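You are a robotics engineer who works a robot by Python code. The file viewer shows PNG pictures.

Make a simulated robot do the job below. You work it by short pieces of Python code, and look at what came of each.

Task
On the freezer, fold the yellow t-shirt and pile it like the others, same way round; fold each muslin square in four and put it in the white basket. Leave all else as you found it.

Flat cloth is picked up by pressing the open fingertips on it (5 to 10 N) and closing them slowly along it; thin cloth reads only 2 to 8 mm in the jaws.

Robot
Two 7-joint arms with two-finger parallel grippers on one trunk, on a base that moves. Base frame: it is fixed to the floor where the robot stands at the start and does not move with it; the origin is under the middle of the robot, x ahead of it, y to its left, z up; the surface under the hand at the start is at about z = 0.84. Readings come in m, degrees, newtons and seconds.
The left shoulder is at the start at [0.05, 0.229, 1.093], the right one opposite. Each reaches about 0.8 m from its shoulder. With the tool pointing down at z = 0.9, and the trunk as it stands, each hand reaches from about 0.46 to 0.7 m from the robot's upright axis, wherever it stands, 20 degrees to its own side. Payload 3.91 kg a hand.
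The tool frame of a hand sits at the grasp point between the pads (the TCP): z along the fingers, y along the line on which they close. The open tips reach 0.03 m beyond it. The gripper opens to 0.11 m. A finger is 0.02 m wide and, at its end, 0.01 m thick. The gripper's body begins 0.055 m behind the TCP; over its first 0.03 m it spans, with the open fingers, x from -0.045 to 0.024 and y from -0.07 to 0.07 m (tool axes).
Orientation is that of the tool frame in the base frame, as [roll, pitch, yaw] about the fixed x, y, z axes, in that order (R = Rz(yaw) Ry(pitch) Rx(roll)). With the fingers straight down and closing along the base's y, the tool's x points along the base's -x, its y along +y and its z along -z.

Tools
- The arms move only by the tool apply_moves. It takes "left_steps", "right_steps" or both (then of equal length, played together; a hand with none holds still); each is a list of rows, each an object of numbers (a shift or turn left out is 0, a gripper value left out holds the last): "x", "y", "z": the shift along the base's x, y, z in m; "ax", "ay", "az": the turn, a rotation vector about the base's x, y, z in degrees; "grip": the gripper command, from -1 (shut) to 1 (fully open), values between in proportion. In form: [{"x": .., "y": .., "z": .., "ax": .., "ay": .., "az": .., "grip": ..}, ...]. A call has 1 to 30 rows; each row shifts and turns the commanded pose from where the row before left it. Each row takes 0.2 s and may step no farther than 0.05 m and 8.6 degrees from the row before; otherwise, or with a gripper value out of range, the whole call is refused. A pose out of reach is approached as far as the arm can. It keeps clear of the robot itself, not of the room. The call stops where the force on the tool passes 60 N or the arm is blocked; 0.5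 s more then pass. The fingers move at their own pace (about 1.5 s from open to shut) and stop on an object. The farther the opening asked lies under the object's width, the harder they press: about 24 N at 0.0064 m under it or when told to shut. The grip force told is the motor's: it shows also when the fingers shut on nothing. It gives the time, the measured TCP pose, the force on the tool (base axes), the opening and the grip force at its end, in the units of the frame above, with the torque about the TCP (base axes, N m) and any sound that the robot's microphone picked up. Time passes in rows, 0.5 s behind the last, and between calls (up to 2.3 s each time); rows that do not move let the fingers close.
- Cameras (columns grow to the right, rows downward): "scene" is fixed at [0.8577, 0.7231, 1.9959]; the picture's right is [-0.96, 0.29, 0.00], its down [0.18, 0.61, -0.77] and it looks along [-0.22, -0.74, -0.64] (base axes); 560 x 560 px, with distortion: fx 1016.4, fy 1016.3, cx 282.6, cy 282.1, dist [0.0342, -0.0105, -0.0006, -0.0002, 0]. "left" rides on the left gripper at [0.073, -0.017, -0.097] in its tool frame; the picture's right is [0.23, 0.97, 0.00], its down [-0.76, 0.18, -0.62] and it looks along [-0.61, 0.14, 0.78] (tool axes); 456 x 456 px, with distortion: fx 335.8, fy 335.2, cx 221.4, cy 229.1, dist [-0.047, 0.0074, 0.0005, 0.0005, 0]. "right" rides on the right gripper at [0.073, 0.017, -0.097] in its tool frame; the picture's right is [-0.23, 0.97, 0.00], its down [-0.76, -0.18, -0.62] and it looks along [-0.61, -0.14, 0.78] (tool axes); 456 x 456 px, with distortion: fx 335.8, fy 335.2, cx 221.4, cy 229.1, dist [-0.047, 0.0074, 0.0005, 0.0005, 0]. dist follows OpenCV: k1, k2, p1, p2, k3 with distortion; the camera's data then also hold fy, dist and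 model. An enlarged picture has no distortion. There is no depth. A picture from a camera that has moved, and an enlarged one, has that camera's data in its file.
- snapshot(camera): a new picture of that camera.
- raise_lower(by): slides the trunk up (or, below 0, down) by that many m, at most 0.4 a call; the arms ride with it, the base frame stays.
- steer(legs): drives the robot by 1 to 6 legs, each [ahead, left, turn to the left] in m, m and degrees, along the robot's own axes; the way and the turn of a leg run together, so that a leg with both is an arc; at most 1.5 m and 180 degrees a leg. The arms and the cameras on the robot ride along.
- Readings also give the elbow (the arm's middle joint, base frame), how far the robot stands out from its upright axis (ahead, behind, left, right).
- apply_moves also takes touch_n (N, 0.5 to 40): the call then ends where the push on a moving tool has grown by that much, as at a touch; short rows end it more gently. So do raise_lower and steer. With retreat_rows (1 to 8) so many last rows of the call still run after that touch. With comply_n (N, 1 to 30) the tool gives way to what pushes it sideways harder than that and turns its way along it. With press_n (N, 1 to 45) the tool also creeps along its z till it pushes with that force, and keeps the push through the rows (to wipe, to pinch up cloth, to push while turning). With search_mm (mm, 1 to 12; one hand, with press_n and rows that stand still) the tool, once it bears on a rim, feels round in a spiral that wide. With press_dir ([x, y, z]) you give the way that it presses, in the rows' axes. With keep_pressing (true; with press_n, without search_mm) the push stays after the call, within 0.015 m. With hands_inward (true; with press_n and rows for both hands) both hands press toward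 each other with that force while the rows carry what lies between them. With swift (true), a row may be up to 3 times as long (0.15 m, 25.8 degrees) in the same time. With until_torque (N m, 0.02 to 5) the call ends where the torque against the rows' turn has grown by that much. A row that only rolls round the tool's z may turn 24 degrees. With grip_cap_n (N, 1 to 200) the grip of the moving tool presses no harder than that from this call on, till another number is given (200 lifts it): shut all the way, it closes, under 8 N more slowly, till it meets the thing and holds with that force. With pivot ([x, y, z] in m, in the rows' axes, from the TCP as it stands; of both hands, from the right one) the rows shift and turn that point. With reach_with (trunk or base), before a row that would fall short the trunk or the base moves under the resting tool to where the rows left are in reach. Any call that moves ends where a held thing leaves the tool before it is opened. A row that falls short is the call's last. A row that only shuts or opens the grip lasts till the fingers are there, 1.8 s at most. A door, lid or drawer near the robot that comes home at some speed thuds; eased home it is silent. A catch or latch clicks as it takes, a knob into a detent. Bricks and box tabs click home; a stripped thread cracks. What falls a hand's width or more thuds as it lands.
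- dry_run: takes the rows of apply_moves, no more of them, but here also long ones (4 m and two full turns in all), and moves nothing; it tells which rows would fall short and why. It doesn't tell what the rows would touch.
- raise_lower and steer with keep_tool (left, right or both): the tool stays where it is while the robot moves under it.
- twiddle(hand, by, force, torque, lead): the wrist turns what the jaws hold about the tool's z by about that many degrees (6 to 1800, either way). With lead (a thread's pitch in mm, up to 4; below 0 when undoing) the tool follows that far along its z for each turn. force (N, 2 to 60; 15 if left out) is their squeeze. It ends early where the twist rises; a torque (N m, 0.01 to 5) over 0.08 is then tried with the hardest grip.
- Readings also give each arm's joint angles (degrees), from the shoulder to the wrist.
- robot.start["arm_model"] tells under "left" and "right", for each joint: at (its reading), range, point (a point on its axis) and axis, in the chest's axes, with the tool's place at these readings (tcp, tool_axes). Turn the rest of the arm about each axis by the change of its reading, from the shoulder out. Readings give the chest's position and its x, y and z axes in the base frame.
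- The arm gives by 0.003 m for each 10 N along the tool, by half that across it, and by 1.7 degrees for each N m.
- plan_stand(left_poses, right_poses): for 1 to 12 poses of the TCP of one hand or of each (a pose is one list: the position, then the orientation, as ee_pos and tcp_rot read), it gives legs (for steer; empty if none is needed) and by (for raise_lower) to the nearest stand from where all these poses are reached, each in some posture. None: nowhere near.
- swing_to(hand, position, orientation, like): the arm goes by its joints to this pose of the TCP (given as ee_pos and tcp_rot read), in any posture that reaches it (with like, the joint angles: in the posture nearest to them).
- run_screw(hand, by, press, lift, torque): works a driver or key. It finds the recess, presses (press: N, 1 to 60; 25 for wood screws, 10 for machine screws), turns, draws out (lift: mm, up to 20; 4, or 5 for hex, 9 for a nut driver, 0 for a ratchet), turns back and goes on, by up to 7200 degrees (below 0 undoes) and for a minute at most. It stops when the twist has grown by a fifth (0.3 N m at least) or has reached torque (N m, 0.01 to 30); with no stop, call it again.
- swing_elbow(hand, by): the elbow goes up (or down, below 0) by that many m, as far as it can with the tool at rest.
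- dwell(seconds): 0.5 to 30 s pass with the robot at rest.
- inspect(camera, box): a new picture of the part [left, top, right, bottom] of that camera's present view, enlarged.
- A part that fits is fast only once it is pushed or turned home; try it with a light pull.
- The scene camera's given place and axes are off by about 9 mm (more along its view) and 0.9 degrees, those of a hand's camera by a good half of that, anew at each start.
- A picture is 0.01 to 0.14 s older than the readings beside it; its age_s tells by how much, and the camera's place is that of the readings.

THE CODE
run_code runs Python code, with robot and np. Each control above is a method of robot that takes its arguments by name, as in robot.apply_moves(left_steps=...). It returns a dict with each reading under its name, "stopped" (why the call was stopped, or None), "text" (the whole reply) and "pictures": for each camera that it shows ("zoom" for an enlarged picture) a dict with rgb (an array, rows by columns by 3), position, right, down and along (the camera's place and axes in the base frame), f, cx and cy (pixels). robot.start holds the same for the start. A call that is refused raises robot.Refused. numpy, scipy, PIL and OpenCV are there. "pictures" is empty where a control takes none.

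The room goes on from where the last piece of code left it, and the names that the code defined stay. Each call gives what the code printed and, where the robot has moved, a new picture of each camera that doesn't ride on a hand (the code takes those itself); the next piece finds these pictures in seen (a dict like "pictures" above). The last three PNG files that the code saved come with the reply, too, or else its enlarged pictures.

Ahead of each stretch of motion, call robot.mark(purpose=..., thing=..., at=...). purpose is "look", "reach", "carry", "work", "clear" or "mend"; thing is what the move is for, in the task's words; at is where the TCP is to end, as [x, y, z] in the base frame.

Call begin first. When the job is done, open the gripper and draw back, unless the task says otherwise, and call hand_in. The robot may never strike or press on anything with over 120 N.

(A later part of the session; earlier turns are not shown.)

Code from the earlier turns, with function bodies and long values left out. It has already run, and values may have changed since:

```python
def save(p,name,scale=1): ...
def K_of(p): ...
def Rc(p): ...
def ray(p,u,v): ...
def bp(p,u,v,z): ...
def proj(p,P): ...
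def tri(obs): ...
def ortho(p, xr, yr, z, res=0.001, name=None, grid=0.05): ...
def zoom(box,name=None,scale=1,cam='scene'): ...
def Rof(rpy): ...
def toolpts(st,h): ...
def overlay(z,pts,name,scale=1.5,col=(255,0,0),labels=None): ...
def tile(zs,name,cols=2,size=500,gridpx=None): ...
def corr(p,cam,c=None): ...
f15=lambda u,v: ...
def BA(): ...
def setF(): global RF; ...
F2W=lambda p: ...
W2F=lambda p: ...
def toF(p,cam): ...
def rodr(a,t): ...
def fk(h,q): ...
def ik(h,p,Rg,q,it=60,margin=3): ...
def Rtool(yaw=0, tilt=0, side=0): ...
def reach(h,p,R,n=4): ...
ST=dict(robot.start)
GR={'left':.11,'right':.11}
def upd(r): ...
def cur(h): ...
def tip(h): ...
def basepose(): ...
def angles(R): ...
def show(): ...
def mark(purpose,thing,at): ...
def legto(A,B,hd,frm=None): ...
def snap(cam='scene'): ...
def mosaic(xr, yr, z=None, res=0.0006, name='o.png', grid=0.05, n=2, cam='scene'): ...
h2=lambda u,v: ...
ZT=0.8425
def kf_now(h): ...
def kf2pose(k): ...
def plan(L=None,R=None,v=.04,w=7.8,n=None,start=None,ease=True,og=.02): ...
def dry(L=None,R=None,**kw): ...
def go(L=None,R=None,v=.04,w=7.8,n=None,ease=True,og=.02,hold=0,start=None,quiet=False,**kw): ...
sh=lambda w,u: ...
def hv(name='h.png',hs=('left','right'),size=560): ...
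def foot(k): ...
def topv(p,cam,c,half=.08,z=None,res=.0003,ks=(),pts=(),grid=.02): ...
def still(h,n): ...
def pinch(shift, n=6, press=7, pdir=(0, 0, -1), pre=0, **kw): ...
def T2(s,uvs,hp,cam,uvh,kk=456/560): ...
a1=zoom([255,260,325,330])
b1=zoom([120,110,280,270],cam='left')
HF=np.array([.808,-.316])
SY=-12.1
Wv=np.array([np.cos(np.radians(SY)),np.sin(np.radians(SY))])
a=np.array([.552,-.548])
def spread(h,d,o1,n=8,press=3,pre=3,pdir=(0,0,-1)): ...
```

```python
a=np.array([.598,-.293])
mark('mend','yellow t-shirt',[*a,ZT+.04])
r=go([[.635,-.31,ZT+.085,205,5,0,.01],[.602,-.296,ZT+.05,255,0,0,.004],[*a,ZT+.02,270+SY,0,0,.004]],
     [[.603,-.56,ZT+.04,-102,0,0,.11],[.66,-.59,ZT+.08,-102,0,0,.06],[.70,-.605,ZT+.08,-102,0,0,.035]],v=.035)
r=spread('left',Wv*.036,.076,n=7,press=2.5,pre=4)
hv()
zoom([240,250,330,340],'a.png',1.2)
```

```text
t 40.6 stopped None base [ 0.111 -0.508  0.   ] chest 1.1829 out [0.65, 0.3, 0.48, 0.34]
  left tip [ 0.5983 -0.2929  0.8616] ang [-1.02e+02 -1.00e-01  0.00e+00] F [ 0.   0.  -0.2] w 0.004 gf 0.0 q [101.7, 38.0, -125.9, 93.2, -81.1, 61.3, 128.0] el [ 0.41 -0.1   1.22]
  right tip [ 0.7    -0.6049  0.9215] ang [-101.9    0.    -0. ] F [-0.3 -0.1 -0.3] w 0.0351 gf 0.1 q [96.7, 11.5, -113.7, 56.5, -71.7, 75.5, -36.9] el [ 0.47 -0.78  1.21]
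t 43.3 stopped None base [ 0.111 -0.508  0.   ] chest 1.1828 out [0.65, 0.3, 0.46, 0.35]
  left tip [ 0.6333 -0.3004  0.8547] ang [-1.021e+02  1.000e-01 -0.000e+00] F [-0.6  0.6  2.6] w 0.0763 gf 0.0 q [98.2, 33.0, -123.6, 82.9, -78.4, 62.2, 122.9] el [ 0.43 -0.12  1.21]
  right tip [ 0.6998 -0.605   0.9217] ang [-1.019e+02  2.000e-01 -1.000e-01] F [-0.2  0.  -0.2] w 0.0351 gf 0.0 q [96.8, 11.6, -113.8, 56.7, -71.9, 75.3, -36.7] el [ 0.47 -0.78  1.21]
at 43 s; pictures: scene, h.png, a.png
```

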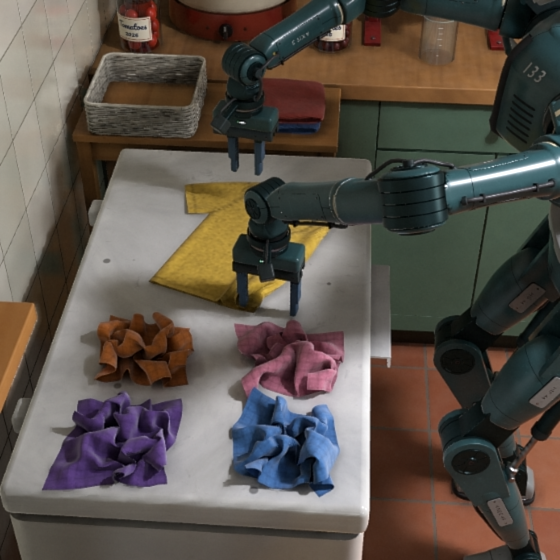

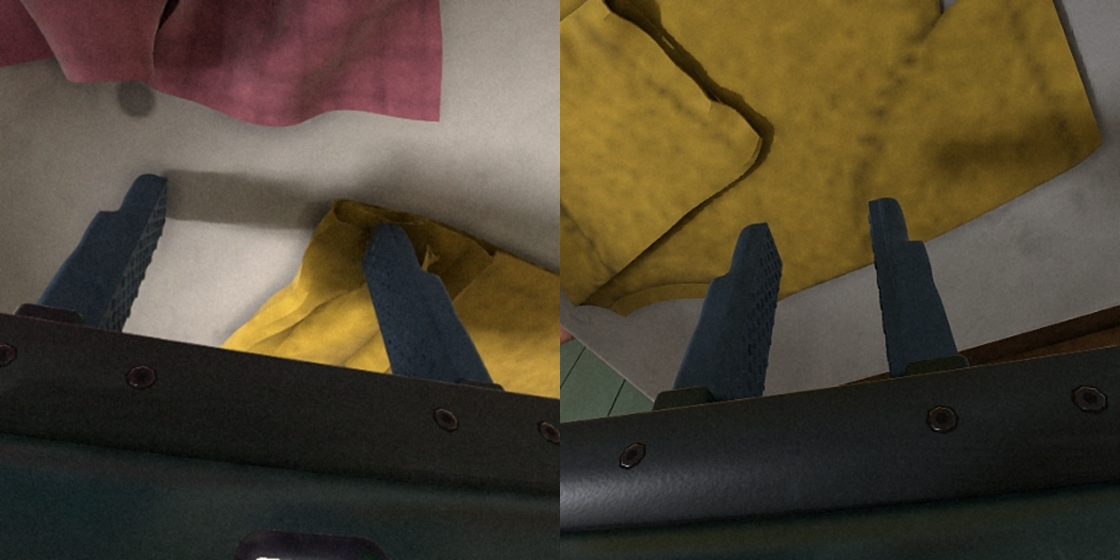

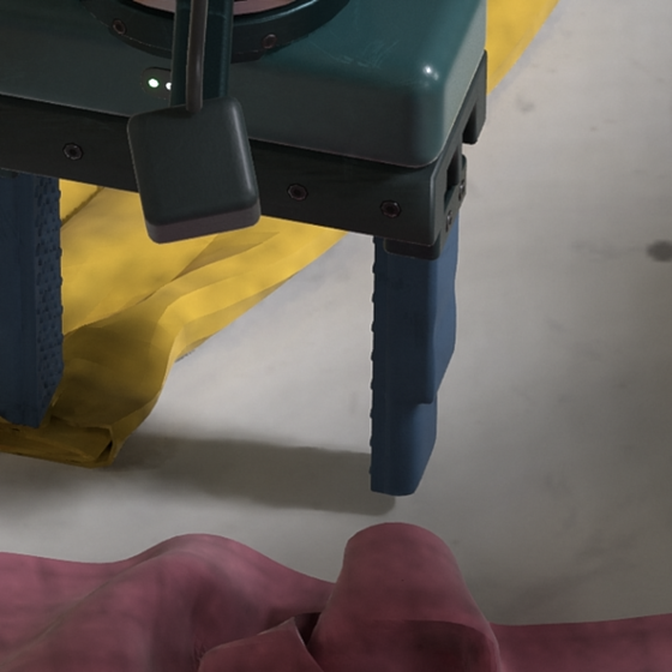

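```python
mark('mend','yellow t-shirt',[.535,-.305,ZT+.04])
r=spread('left',np.array([-.102,-.004]),.05,n=8,press=3,pre=0)
r=go([[.532,-.305,ZT+.04,258,0,0,.05],[.62,-.32,ZT+.10,265,0,0,.04],[.67,-.33,ZT+.10,270,0,0,.032]],None,v=.035)
hv()
q,im=mosaic((0.46,0.90),(-0.74,-0.24),ZT+.006,res=.0005)
```

```text
t 45.3 stopped None base [ 0.111 -0.508  0.   ] chest 1.1829 out [0.65, 0.3, 0.5, 0.35]
  left tip [ 0.5321 -0.3051  0.8545] ang [-1.02e+02  1.00e-01 -1.00e-01] F [0.9 0.1 3.4] w 0.0508 gf 0.3 q [103.3, 42.6, -128.0, 109.1, -89.7, 59.5, 141.2] el [ 0.4  -0.08  1.23]
  right tip [ 0.6997 -0.6051  0.9217] ang [-1.019e+02  2.000e-01 -1.000e-01] F [-0.3  0.1 -0.2] w 0.0351 gf 0.0 q [96.8, 11.6, -113.8, 56.7, -71.9, 75.3, -36.7] el [ 0.47 -0.78  1.21]
t 47.4 stopped None base [ 0.111 -0.508  0.   ] chest 1.183 out [0.65, 0.3, 0.44, 0.35]
  left tip [ 0.6689 -0.3292  0.9413] ang [-90.   -0.3  -0.2] F [ 0.2 -0.   0. ] w 0.0315 gf 0.1 q [101.8, 28.4, -114.5, 74.2, -74.0, 75.3, 131.5] el [ 0.44 -0.15  1.23]
  right tip [ 0.6999 -0.6049  0.9216] ang [-1.019e+02  2.000e-01 -1.000e-01] F [-0.  -0.2 -0.3] w 0.0351 gf 0.0 q [96.8, 11.6, -113.8, 56.7, -71.9, 75.3, -36.7] el [ 0.47 -0.78  1.21]
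at 47 s; pictures: scene, h.png, o.png
```

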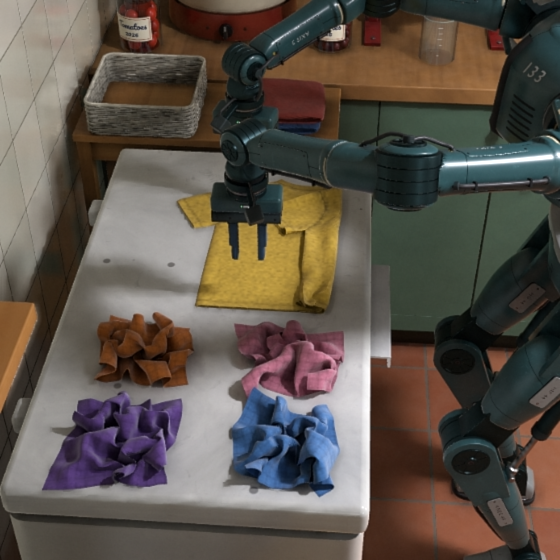

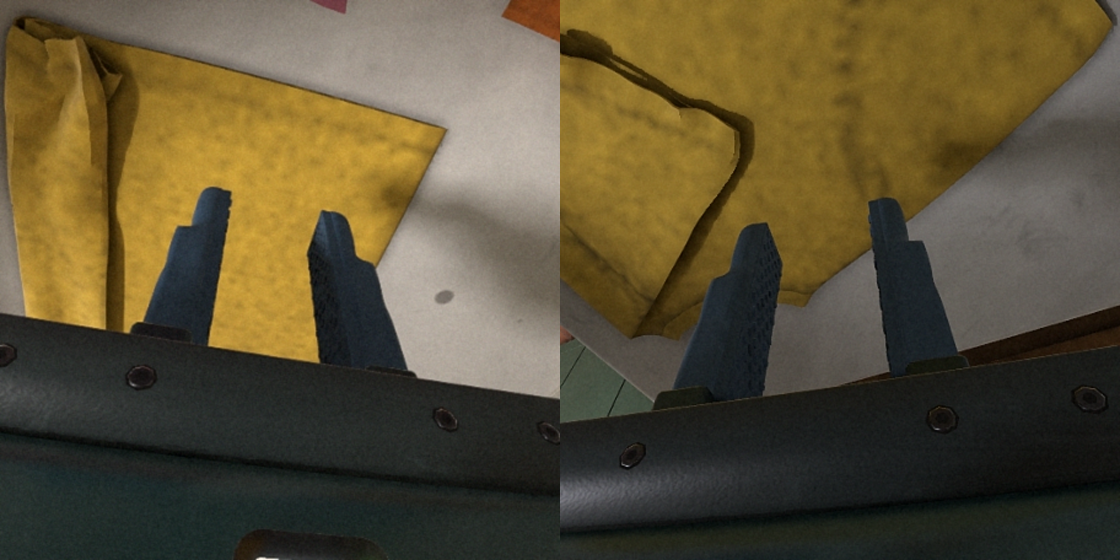

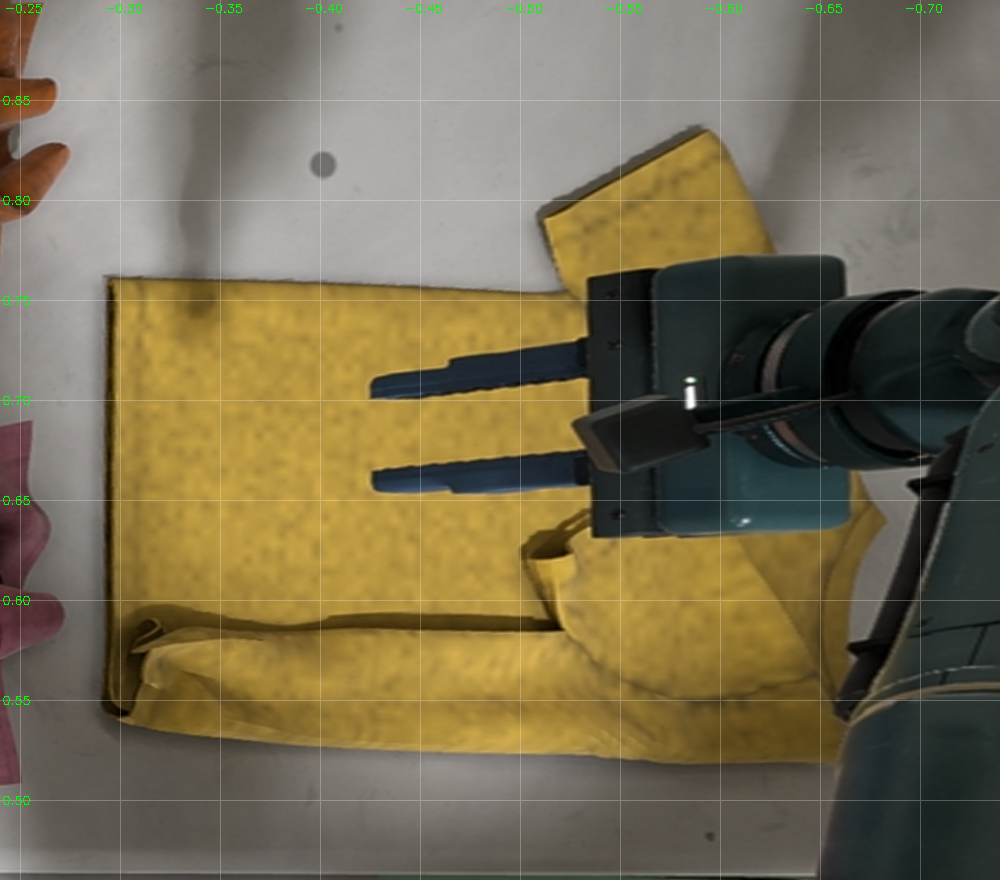

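```python
p=toF(snap(),'scene')
def bpB(p,u,v,B):
    w=ray(p,u,v);o=p['position'];return o+w*(B-o[1])/w[1]
for B in(-.33,-.36,-.40): print(B,bpB(p,466,462,B).round(3),bpB(p,440,445,B-.03).round(3))
print('foot',bp(p,452,490,0.02).round(3))
SY=-2.;Wv=np.array([np.cos(np.radians(SY)),np.sin(np.radians(SY))]);Uv=np.array([Wv[1],-Wv[0]]);HF=np.array([.760,-.296]);HC=HF-.15*Wv
pl,pr=hv()
tile([topv(pl,'left',(.74,-.33),pts=[HF]),topv(pr,'right',(.80,-.58),pts=[(.835,-.595),(.791,-.511)])],'a.png',size=533)
```

```text
-0.33 [ 0.251 -0.33   0.443] [ 0.301 -0.36   0.454]
-0.36 [ 0.245 -0.36   0.407] [ 0.296 -0.39   0.419]
-0.4 [ 0.236 -0.4    0.36 ] [ 0.289 -0.43   0.374]
foot [ 0.213 -0.598  0.02 ]
at 47 s; pictures: h.png, a.png
```

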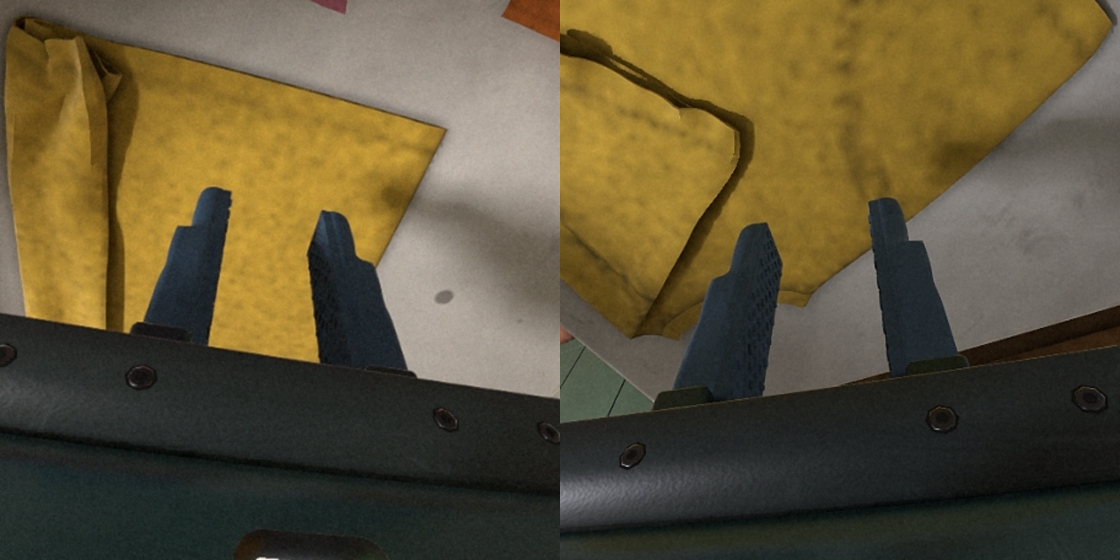

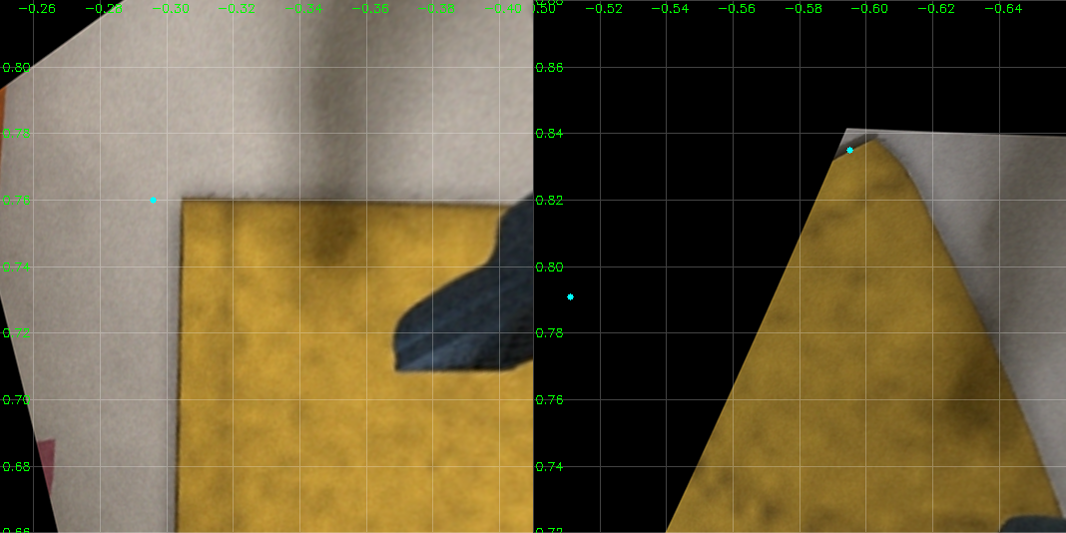

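```python
ZH={'left':ZT+.005,'right':ZT+.002}
mark('reach','yellow t-shirt',[.742,-.325,ZT+.03])
upd(robot.steer(legs=[legto(0.205,-0.485,0)])); show(); print(ST['text'][:200])
kl=[.742,-.322,ZH['left']+.03,268,0,0,.032];kr=[.812,-.596,ZH['right']+.03,-92,0,0,.032]
dry([kl],[kr])
r=go([kl],[kr],v=.03)
pl,pr=hv()
tile([topv(pl,'left',kl,z=ZH['left']+.003,half=.06,res=.0002,ks=[kl]),topv(pr,'right',kr,z=ZH['right']+.004,half=.06,res=.0002,ks=[kr])],'a.png',size=600)
```

```text
t 51.2 stopped stopped in leg 1: the robot was blocked (the scanner: something stands in the base's way); the commanded pose is now the measured one base [ 0.164 -0.493 -0.1  ] chest 1.1831 out [0.65, 0.3, 0.44, 0.34]
  left tip [ 0.7208 -0.3164  0.941 ] ang [-90.   -0.3  -0.2] F [-0.2 -0.1  0. ] w 0.0315 gf 0.0 q [101.8, 28.4, -114.5, 74.2, -74.0, 75.3, 131.5] el [ 0.49 -0.14  1.23]
  right tip [ 0.7522 -0.5925  0.9219] ang [-1.019e+02  2.000e-01 -1.000e-01] F [ 0.   0.  -0.2] w 0.0351 gf 0.1 q [96.8, 11.5, -113.7, 56.5, -71.8, 75.4, -36.8] el [ 0.52 -0.77  1.21]
t: 51.2
left_ee_pos: [0.5597, -0.5537, 0.971]
left_tcp_rot: [-179.7, 0.2, 69.0]
left_wrist_force: [-0.2, 0.0, 0.0]
left_moment: [0.01, -0.03, 0.0]
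left_gripper_width: 0.0315
left_gripper_force: 0.0
le
N 2 right hand would fall short: row 2 (row 2: the arm is stretched; short by 0.009 m and 1.0 degrees; no clear posture reaches the last pose from here; it does with the base 0.1 m ahead and 0.0 to the left; it does with the tool turned by [11.0, -28.0, 0.0] degrees about the base axes; with reach_with the robot looks for a place from which the rows are in reach)
t 52.5 stopped None base [ 0.164 -0.493 -0.1  ] chest 1.1831 out [0.7, 0.3, 0.41, 0.3]
  left tip [ 0.7415 -0.3229  0.8772] ang [-91.8  -0.2  -0.2] F [-0.   0.4 -0.1] w 0.0315 gf 0.1 q [93.6, 23.3, -115.0, 64.3, -75.8, 70.5, 126.0] el [ 0.51 -0.16  1.19]
  right tip [ 0.8046 -0.5961  0.8806] ang [-93.3   0.1   0.2] F [ 0.2 -0.  -0.1] w 0.032 gf 0.1 q [84.5, -6.2, -111.3, 13.3, -70.8, 79.8, -68.0] el [ 0.52 -0.67  1.15]
!! right off by 0.0096 t: 52.5
left_ee_pos: [0.5767, -0.5671, 0.9072]
left_tcp_rot: [-179.8, 0.2, 67.2]
left_wrist_force: [0.1, 0.4, -0.1]
left_moment: [-0.04, 0.01, 0.0]
left_gripper_width: 0.0315
left_gripper_force: 0.1
left_joint angles: [93.6, 23.3, -115.0, 64.3, -75.8, 70.5, 126.0]
left_elbow: [0.414, -0.333, 1.193]
right_ee_pos: [0.5375, -0.8449, 0.9106]
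right_tcp_rot: [179.9, -0.2, 65.7]
right_wrist_force: [0.2,
at 53 s; pictures: scene, h.png, a.png
```

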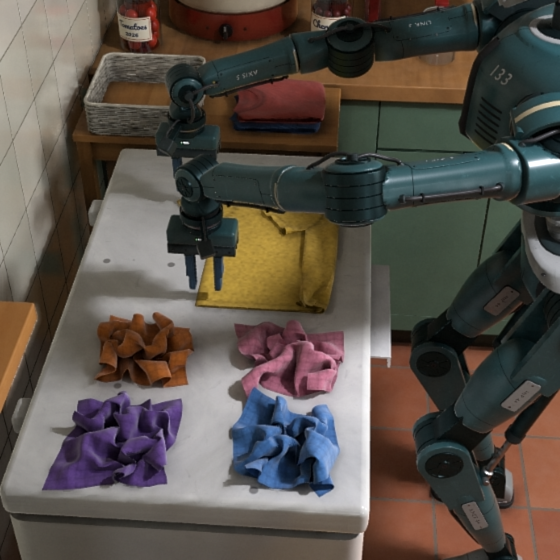

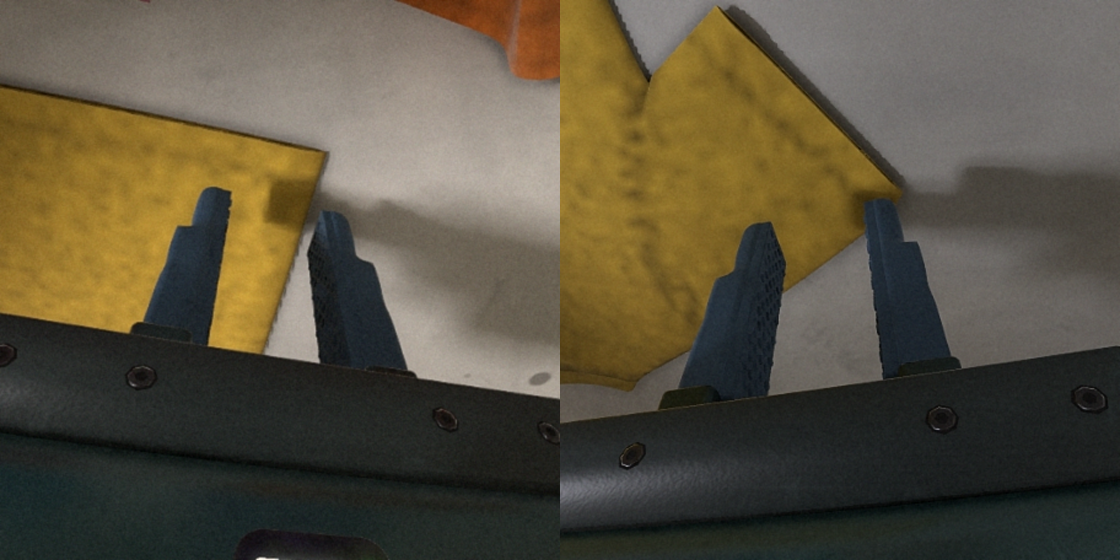

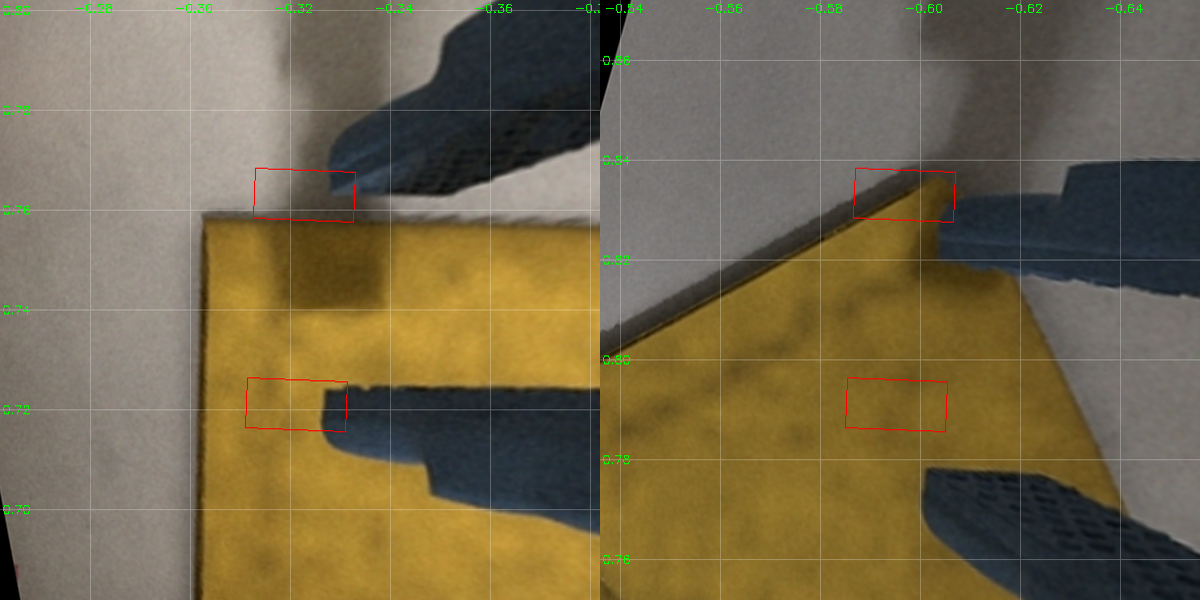

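```python
def ok(r): return 'every row is in reach' in r['text']
mark('reach','yellow t-shirt',[.808,-.603,ZT+.03])
upd(robot.steer(legs=[legto(0.158,-0.48,8)],keep_tool='both')); show(); assert not ST['stopped']
kl=[.737,-.320,ZH['left']+.007,268,0,0,.032];kr=[.808,-.602,ZH['right']+.008,-92,0,0,.032]
assert ok(dry([kl],[kr]))
r=go([kl],[kr],v=.02)
pl,pr=hv()
tile([topv(pl,'left',kl,z=ZH['left']+.003,half=.06,res=.0002,ks=[kl]),topv(pr,'right',kr,z=ZH['right']+.004,half=.06,res=.0002,ks=[kr])],'a.png',size=600)
```

```text
t 54.4 stopped None base [ 0.155 -0.481  7.9  ] chest 1.1831 out [0.68, 0.3, 0.32, 0.37]
  left tip [ 0.7421 -0.3227  0.8774] ang [-92.   -0.1  -0.1] F [-0.4  0.4 -0.3] w 0.0315 gf 0.1 q [89.6, 5.7, -111.9, 45.5, -74.3, 74.3, 117.7] el [ 0.48 -0.19  1.17]
  right tip [ 0.8054 -0.5968  0.8798] ang [-93.2   0.2   0.2] F [-0.1 -0.3 -0.1] w 0.032 gf 0.1 q [89.9, 17.2, -112.7, 43.6, -73.1, 74.1, -54.8] el [ 0.55 -0.74  1.17]
N 1 every row is in reach
t 55.3 stopped None base [ 0.154 -0.481  7.9  ] chest 1.1831 out [0.69, 0.3, 0.32, 0.36]
  left tip [ 0.7363 -0.32    0.854 ] ang [-92.   -0.1  -0.1] F [0.1 0.4 0. ] w 0.0315 gf 0.2 q [87.6, 6.3, -112.6, 46.4, -75.4, 71.9, 118.3] el [ 0.48 -0.19  1.16]
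  right tip [ 0.8076 -0.6016  0.8528] ang [-91.8   0.1   0.2] F [ 0.4 -0.3 -0.2] w 0.032 gf 0.0 q [86.4, 15.8, -112.5, 39.1, -73.4, 72.5, -58.7] el [ 0.55 -0.73  1.16]
at 55 s; pictures: scene, h.png, a.png
```

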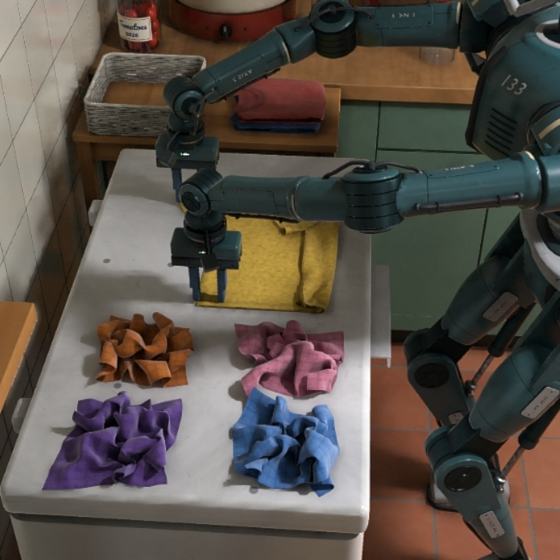

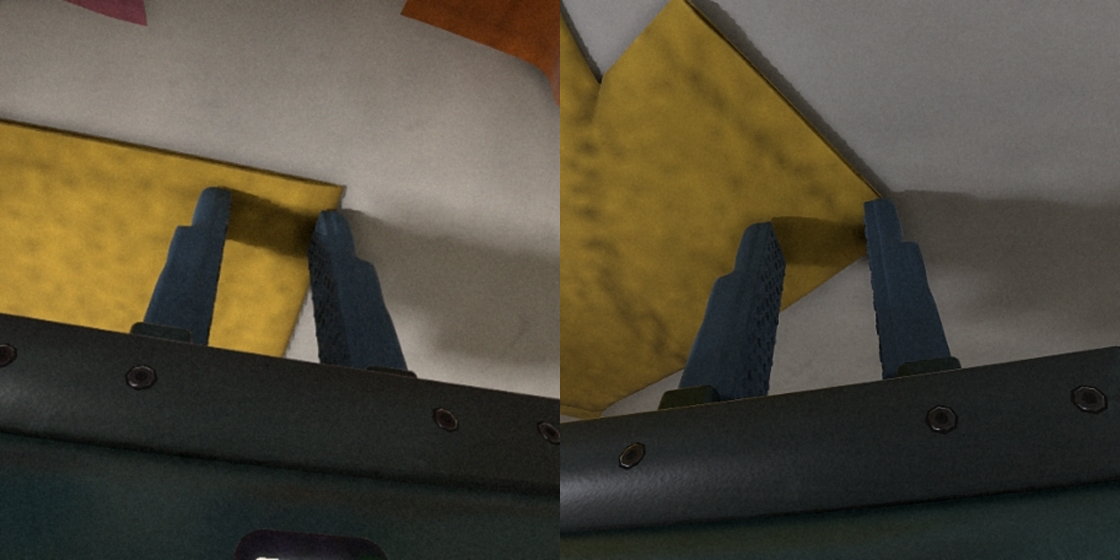

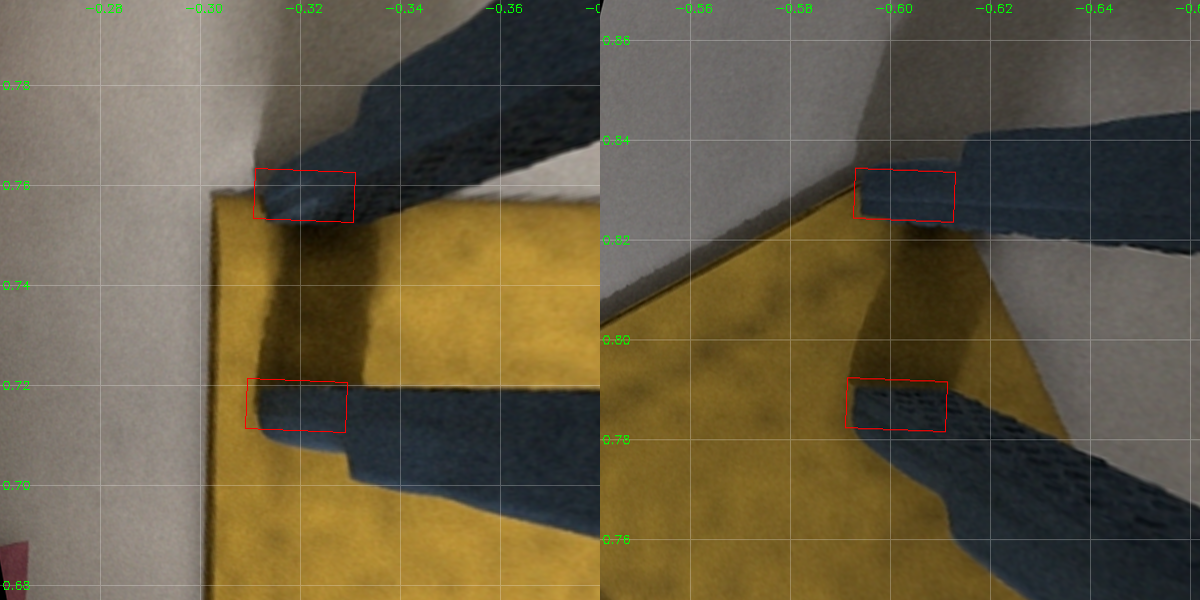

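```python
mark('work','yellow t-shirt',[.723,-.32,ZT+.035])
r=pinch({'left':-Wv*.0135,'right':-Wv*.0135},n=5,pre=4)
hv()
```

```text
t 57.7 stopped None base [ 0.154 -0.481  7.9  ] chest 1.1832 out [0.67, 0.3, 0.34, 0.38]
  left tip [ 0.724  -0.3194  0.8511] ang [-91.7   0.3  -0.3] F [1.3 0.3 7.1] w 0.0058 gf 2.6 q [88.4, 9.1, -113.3, 52.8, -76.5, 70.1, 122.0] el [ 0.48 -0.18  1.17]
  right tip [ 0.7946 -0.601   0.8468] ang [-92.1   0.2   0.3] F [1.2 0.1 6.6] w 0.0029 gf 23.6 q [87.0, 18.6, -113.2, 46.0, -74.6, 70.6, -54.5] el [ 0.55 -0.74  1.16]
at 58 s; pictures: scene, h.png
```

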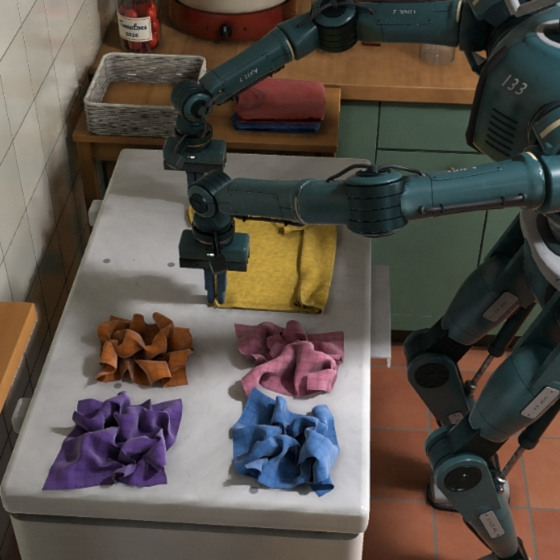

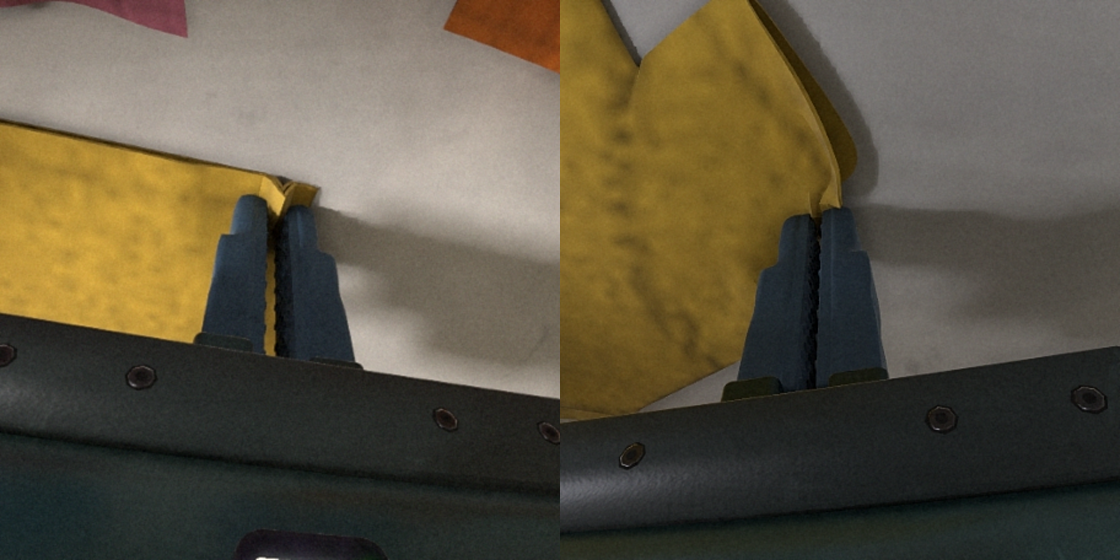

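```python
Ls=[];Rs=[]
for a,tl in((45,6),(90,18),(135,31),(180,40)):
    c,s_=np.cos(np.radians(a)),np.sin(np.radians(a))
    Ls.append([.694+.031*c,-.3185,ZH['left']+.004+.009*a/180+.028*s_,268,tl,0,0])
    Rs.append([.696+.099*c,-.5975+.0035*(-c),ZH['right']+.004+.013*a/180+.088*s_,-92,tl,0,0])
assert ok(dry(Ls,Rs))
mark('work','yellow t-shirt',[.645,-.3185,ZT+.04])
r=go(Ls,Rs,v=.026,w=6)
hv()
q,im=mosaic((0.46,0.80),(-0.72,-0.26),ZT+.008,res=.0005)
zoom([200,260,280,340],'a.png',1.2)
```

```text
N 9 every row is in reach
t 60.8 stopped None base [ 0.154 -0.481  7.9  ] chest 1.1837 out [0.54, 0.3, 0.46, 0.47]
  left tip [ 0.6622 -0.3185  0.8595] ang [-92.2  40.3   0.5] F [0.5 0.3 6. ] w 0.0038 gf 23.9 q [75.1, 34.9, -102.2, 109.3, -150.8, 66.2, 172.4] el [ 0.41 -0.06  1.11]
  right tip [ 0.5961 -0.5935  0.8582] ang [-92.1  39.9  -0.1] F [0.3 0.6 2.6] w 0.0029 gf 24.6 q [94.5, 36.1, -132.3, 131.0, -154.1, 77.1, 36.0] el [ 0.52 -0.84  1.19]
at 61 s; pictures: scene, h.png, o.png, a.png
```

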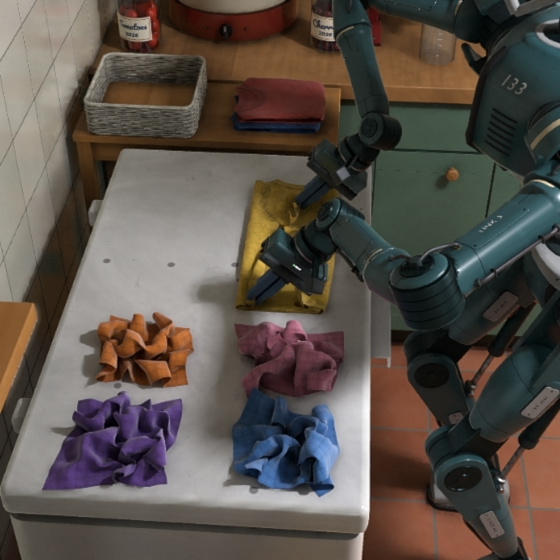

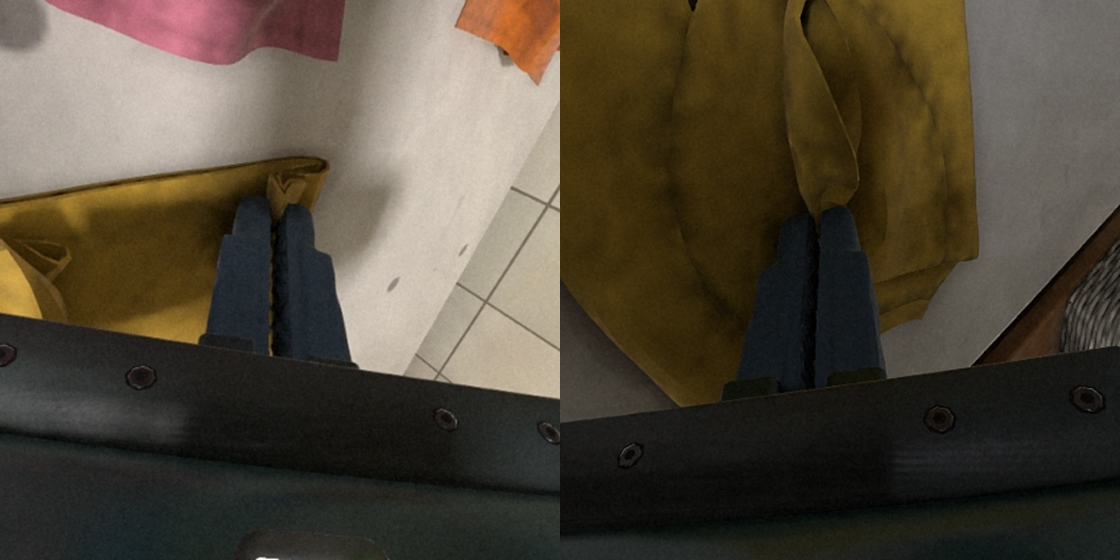

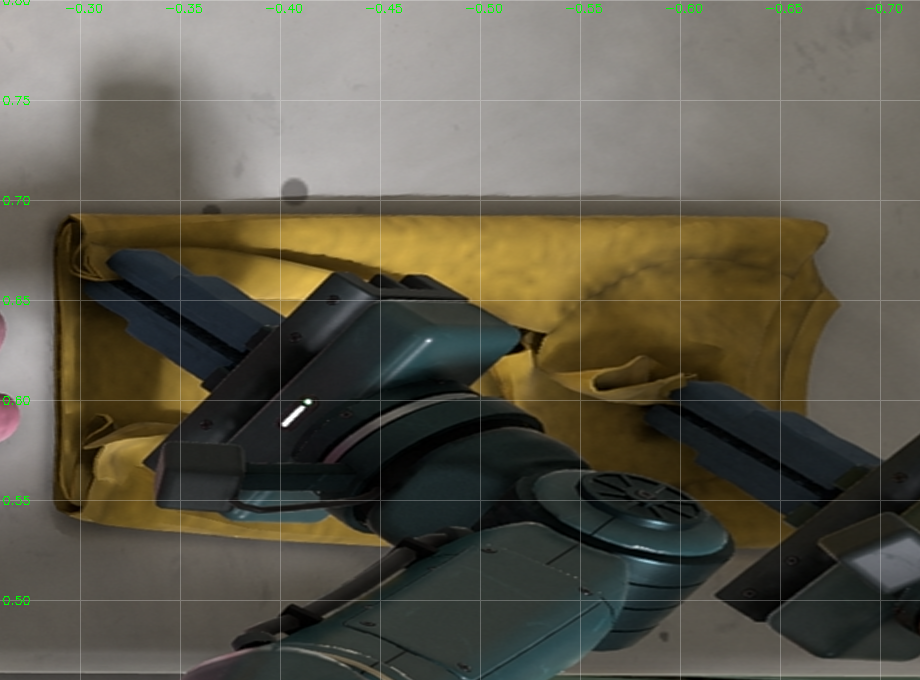

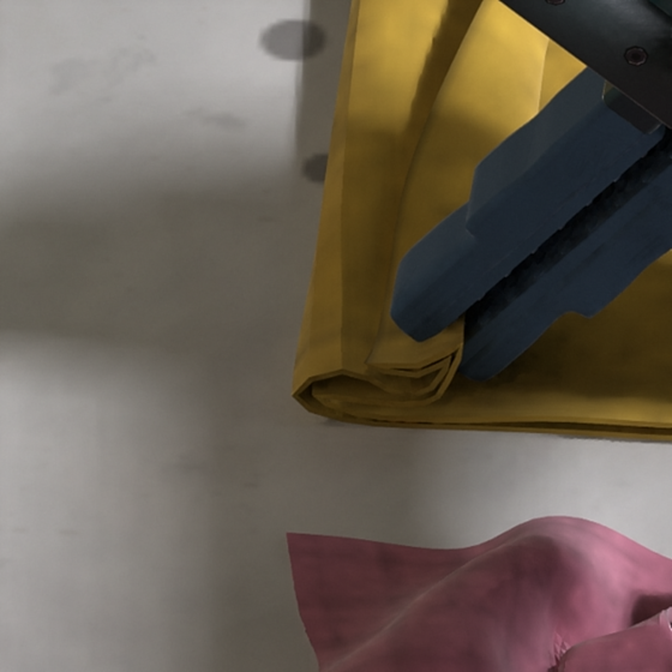

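```python
mark('clear','yellow t-shirt',[.60,-.31,ZT+.12])
kl=kf_now('left');kr=kf_now('right')
r=go([[kl[0]+.007,kl[1],kl[2]+.009,268,38,0,.02],[kl[0]-.02,kl[1],kl[2]+.035,266,28,0,.024],[.62,-.30,ZT+.10,258,8,0,.03]],
     [[kr[0]+.007,kr[1],kr[2]+.009,-92,38,0,.02],[kr[0]-.015,kr[1],kr[2]+.035,-92,25,0,.02],[.615,-.60,ZT+.08,-92,5,0,.012]],v=.025,og=.012)
hv()
q,im=mosaic((0.46,0.80),(-0.72,-0.26),ZT+.008,res=.0005)
```

```text
t 63.0 stopped None base [ 0.154 -0.481  7.9  ] chest 1.1828 out [0.53, 0.3, 0.45, 0.49]
  left tip [ 0.6194 -0.3     0.9387] ang [-101.7    7.3    0.2] F [-0.2 -0.1 -0.2] w 0.0295 gf 0.0 q [87.2, 34.4, -91.1, 100.7, -99.1, 84.2, 137.1] el [ 0.42 -0.06  1.17]
  right tip [ 0.6152 -0.6005  0.9215] ang [-92.    4.9  -0.1] F [ 0.   0.2 -0.4] w 0.0112 gf 0.1 q [107.8, 41.8, -120.0, 111.9, -88.9, 67.5, -12.7] el [ 0.5  -0.86  1.25]
at 63 s; pictures: scene, h.png, o.png
```

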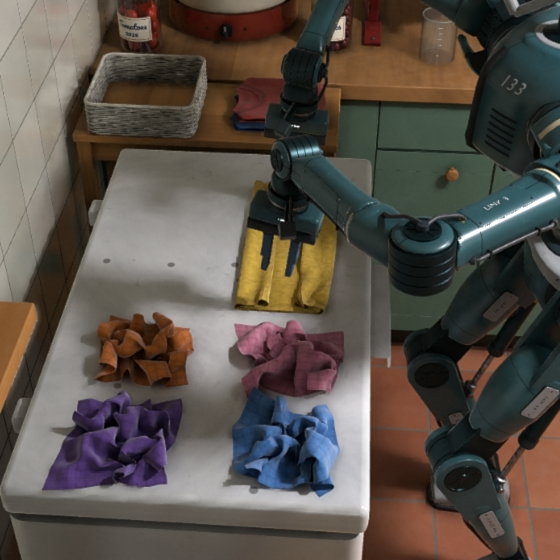

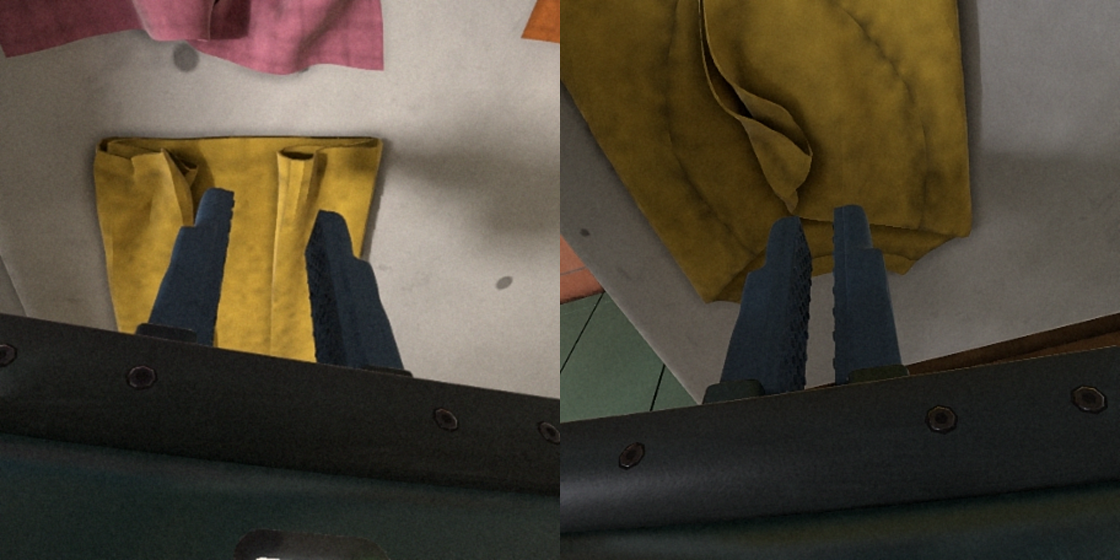

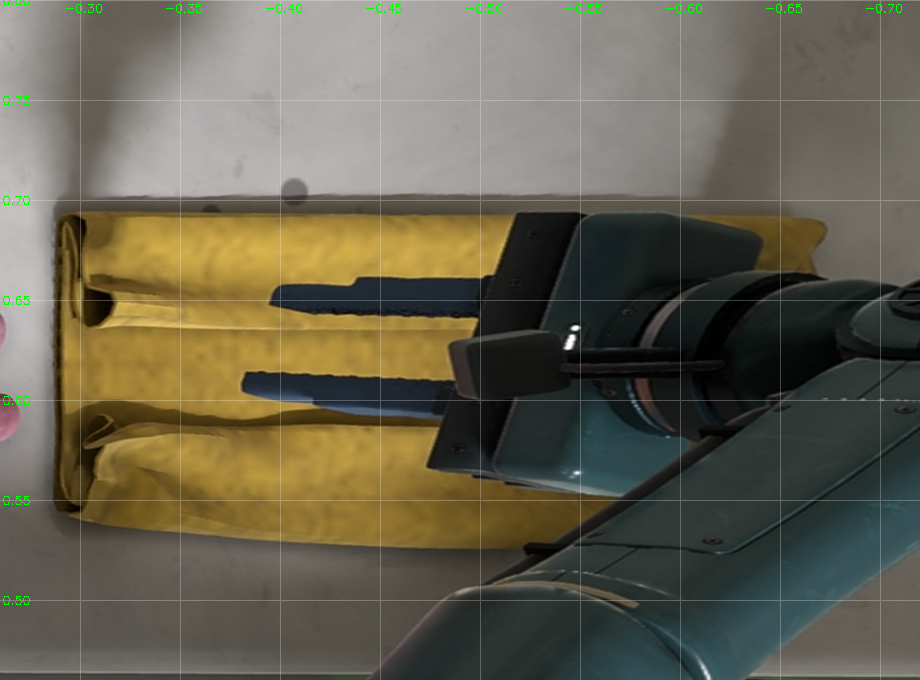

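```python
pl,pr=snap('left'),snap('right')
tile([topv(pl,'left',(.615,-.33),z=ZH['left']+.008,half=.11,res=.0004),topv(pr,'right',(.61,-.60),z=ZH['right']+.012,half=.11,res=.0004)],'a.png',size=550)
```

```text
at 63 s; pictures: a.png
```

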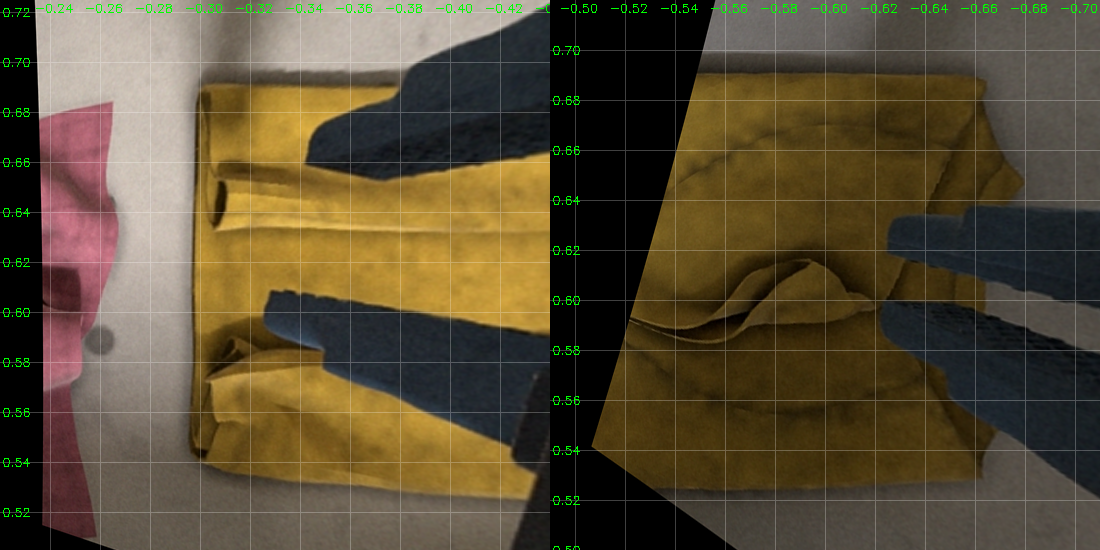

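```python
mark('work','yellow t-shirt',[.60,-.586,ZT+.04])
r=go(None,[[.638,-.588,ZT+.04,-92,0,0,.004],[.640,-.586,ZH['right']+.015,-92,-1,0,.004]],v=.03,quiet=True)
r=spread('right',np.array([-.040,0]),.084,n=7,press=2.5,pre=3)
mark('clear','yellow t-shirt',[.62,-.56,ZT+.13])
r=go([[.58,-.30,ZT+.11,225,15,0,.04]],[[.603,-.58,ZT+.10,-115,0,0,.05]],v=.035)
hv()
q,im=mosaic((0.46,0.80),(-0.72,-0.26),ZT+.008,res=.0005)
```

```text
t 67.0 stopped None base [ 0.154 -0.481  7.9  ] chest 1.1828 out [0.53, 0.3, 0.45, 0.47]
  left tip [ 0.6193 -0.2998  0.9388] ang [-101.7    7.4    0.2] F [-0.2  0.3  0. ] w 0.0295 gf 0.1 q [87.2, 34.4, -91.1, 100.7, -99.2, 84.2, 137.2] el [ 0.42 -0.06  1.17]
  right tip [ 0.6008 -0.5865  0.8522] ang [-91.9  -0.6   0.2] F [1.1 0.2 2.7] w 0.0844 gf 0.1 q [97.9, 37.4, -121.0, 106.2, -90.4, 63.1, -13.1] el [ 0.52 -0.84  1.21]
t 68.7 stopped None base [ 0.154 -0.481  7.9  ] chest 1.1828 out [0.51, 0.3, 0.48, 0.48]
  left tip [ 0.5801 -0.2997  0.9522] ang [-135.1   14.9   -0.2] F [ 0.   0.  -0.4] w 0.0389 gf 0.1 q [89.1, 41.2, -92.5, 117.2, -105.9, 81.9, 114.3] el [ 0.39 -0.03  1.18]
  right tip [ 0.6018 -0.5796  0.942 ] ang [-1.15e+02 -6.00e-01 -1.00e-01] F [ 0.5 -0.1 -0.1] w 0.05 gf 0.0 q [107.2, 39.1, -115.2, 109.1, -81.0, 72.7, 8.6] el [ 0.51 -0.85  1.25]
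at 69 s; pictures: scene, h.png, o.png
```

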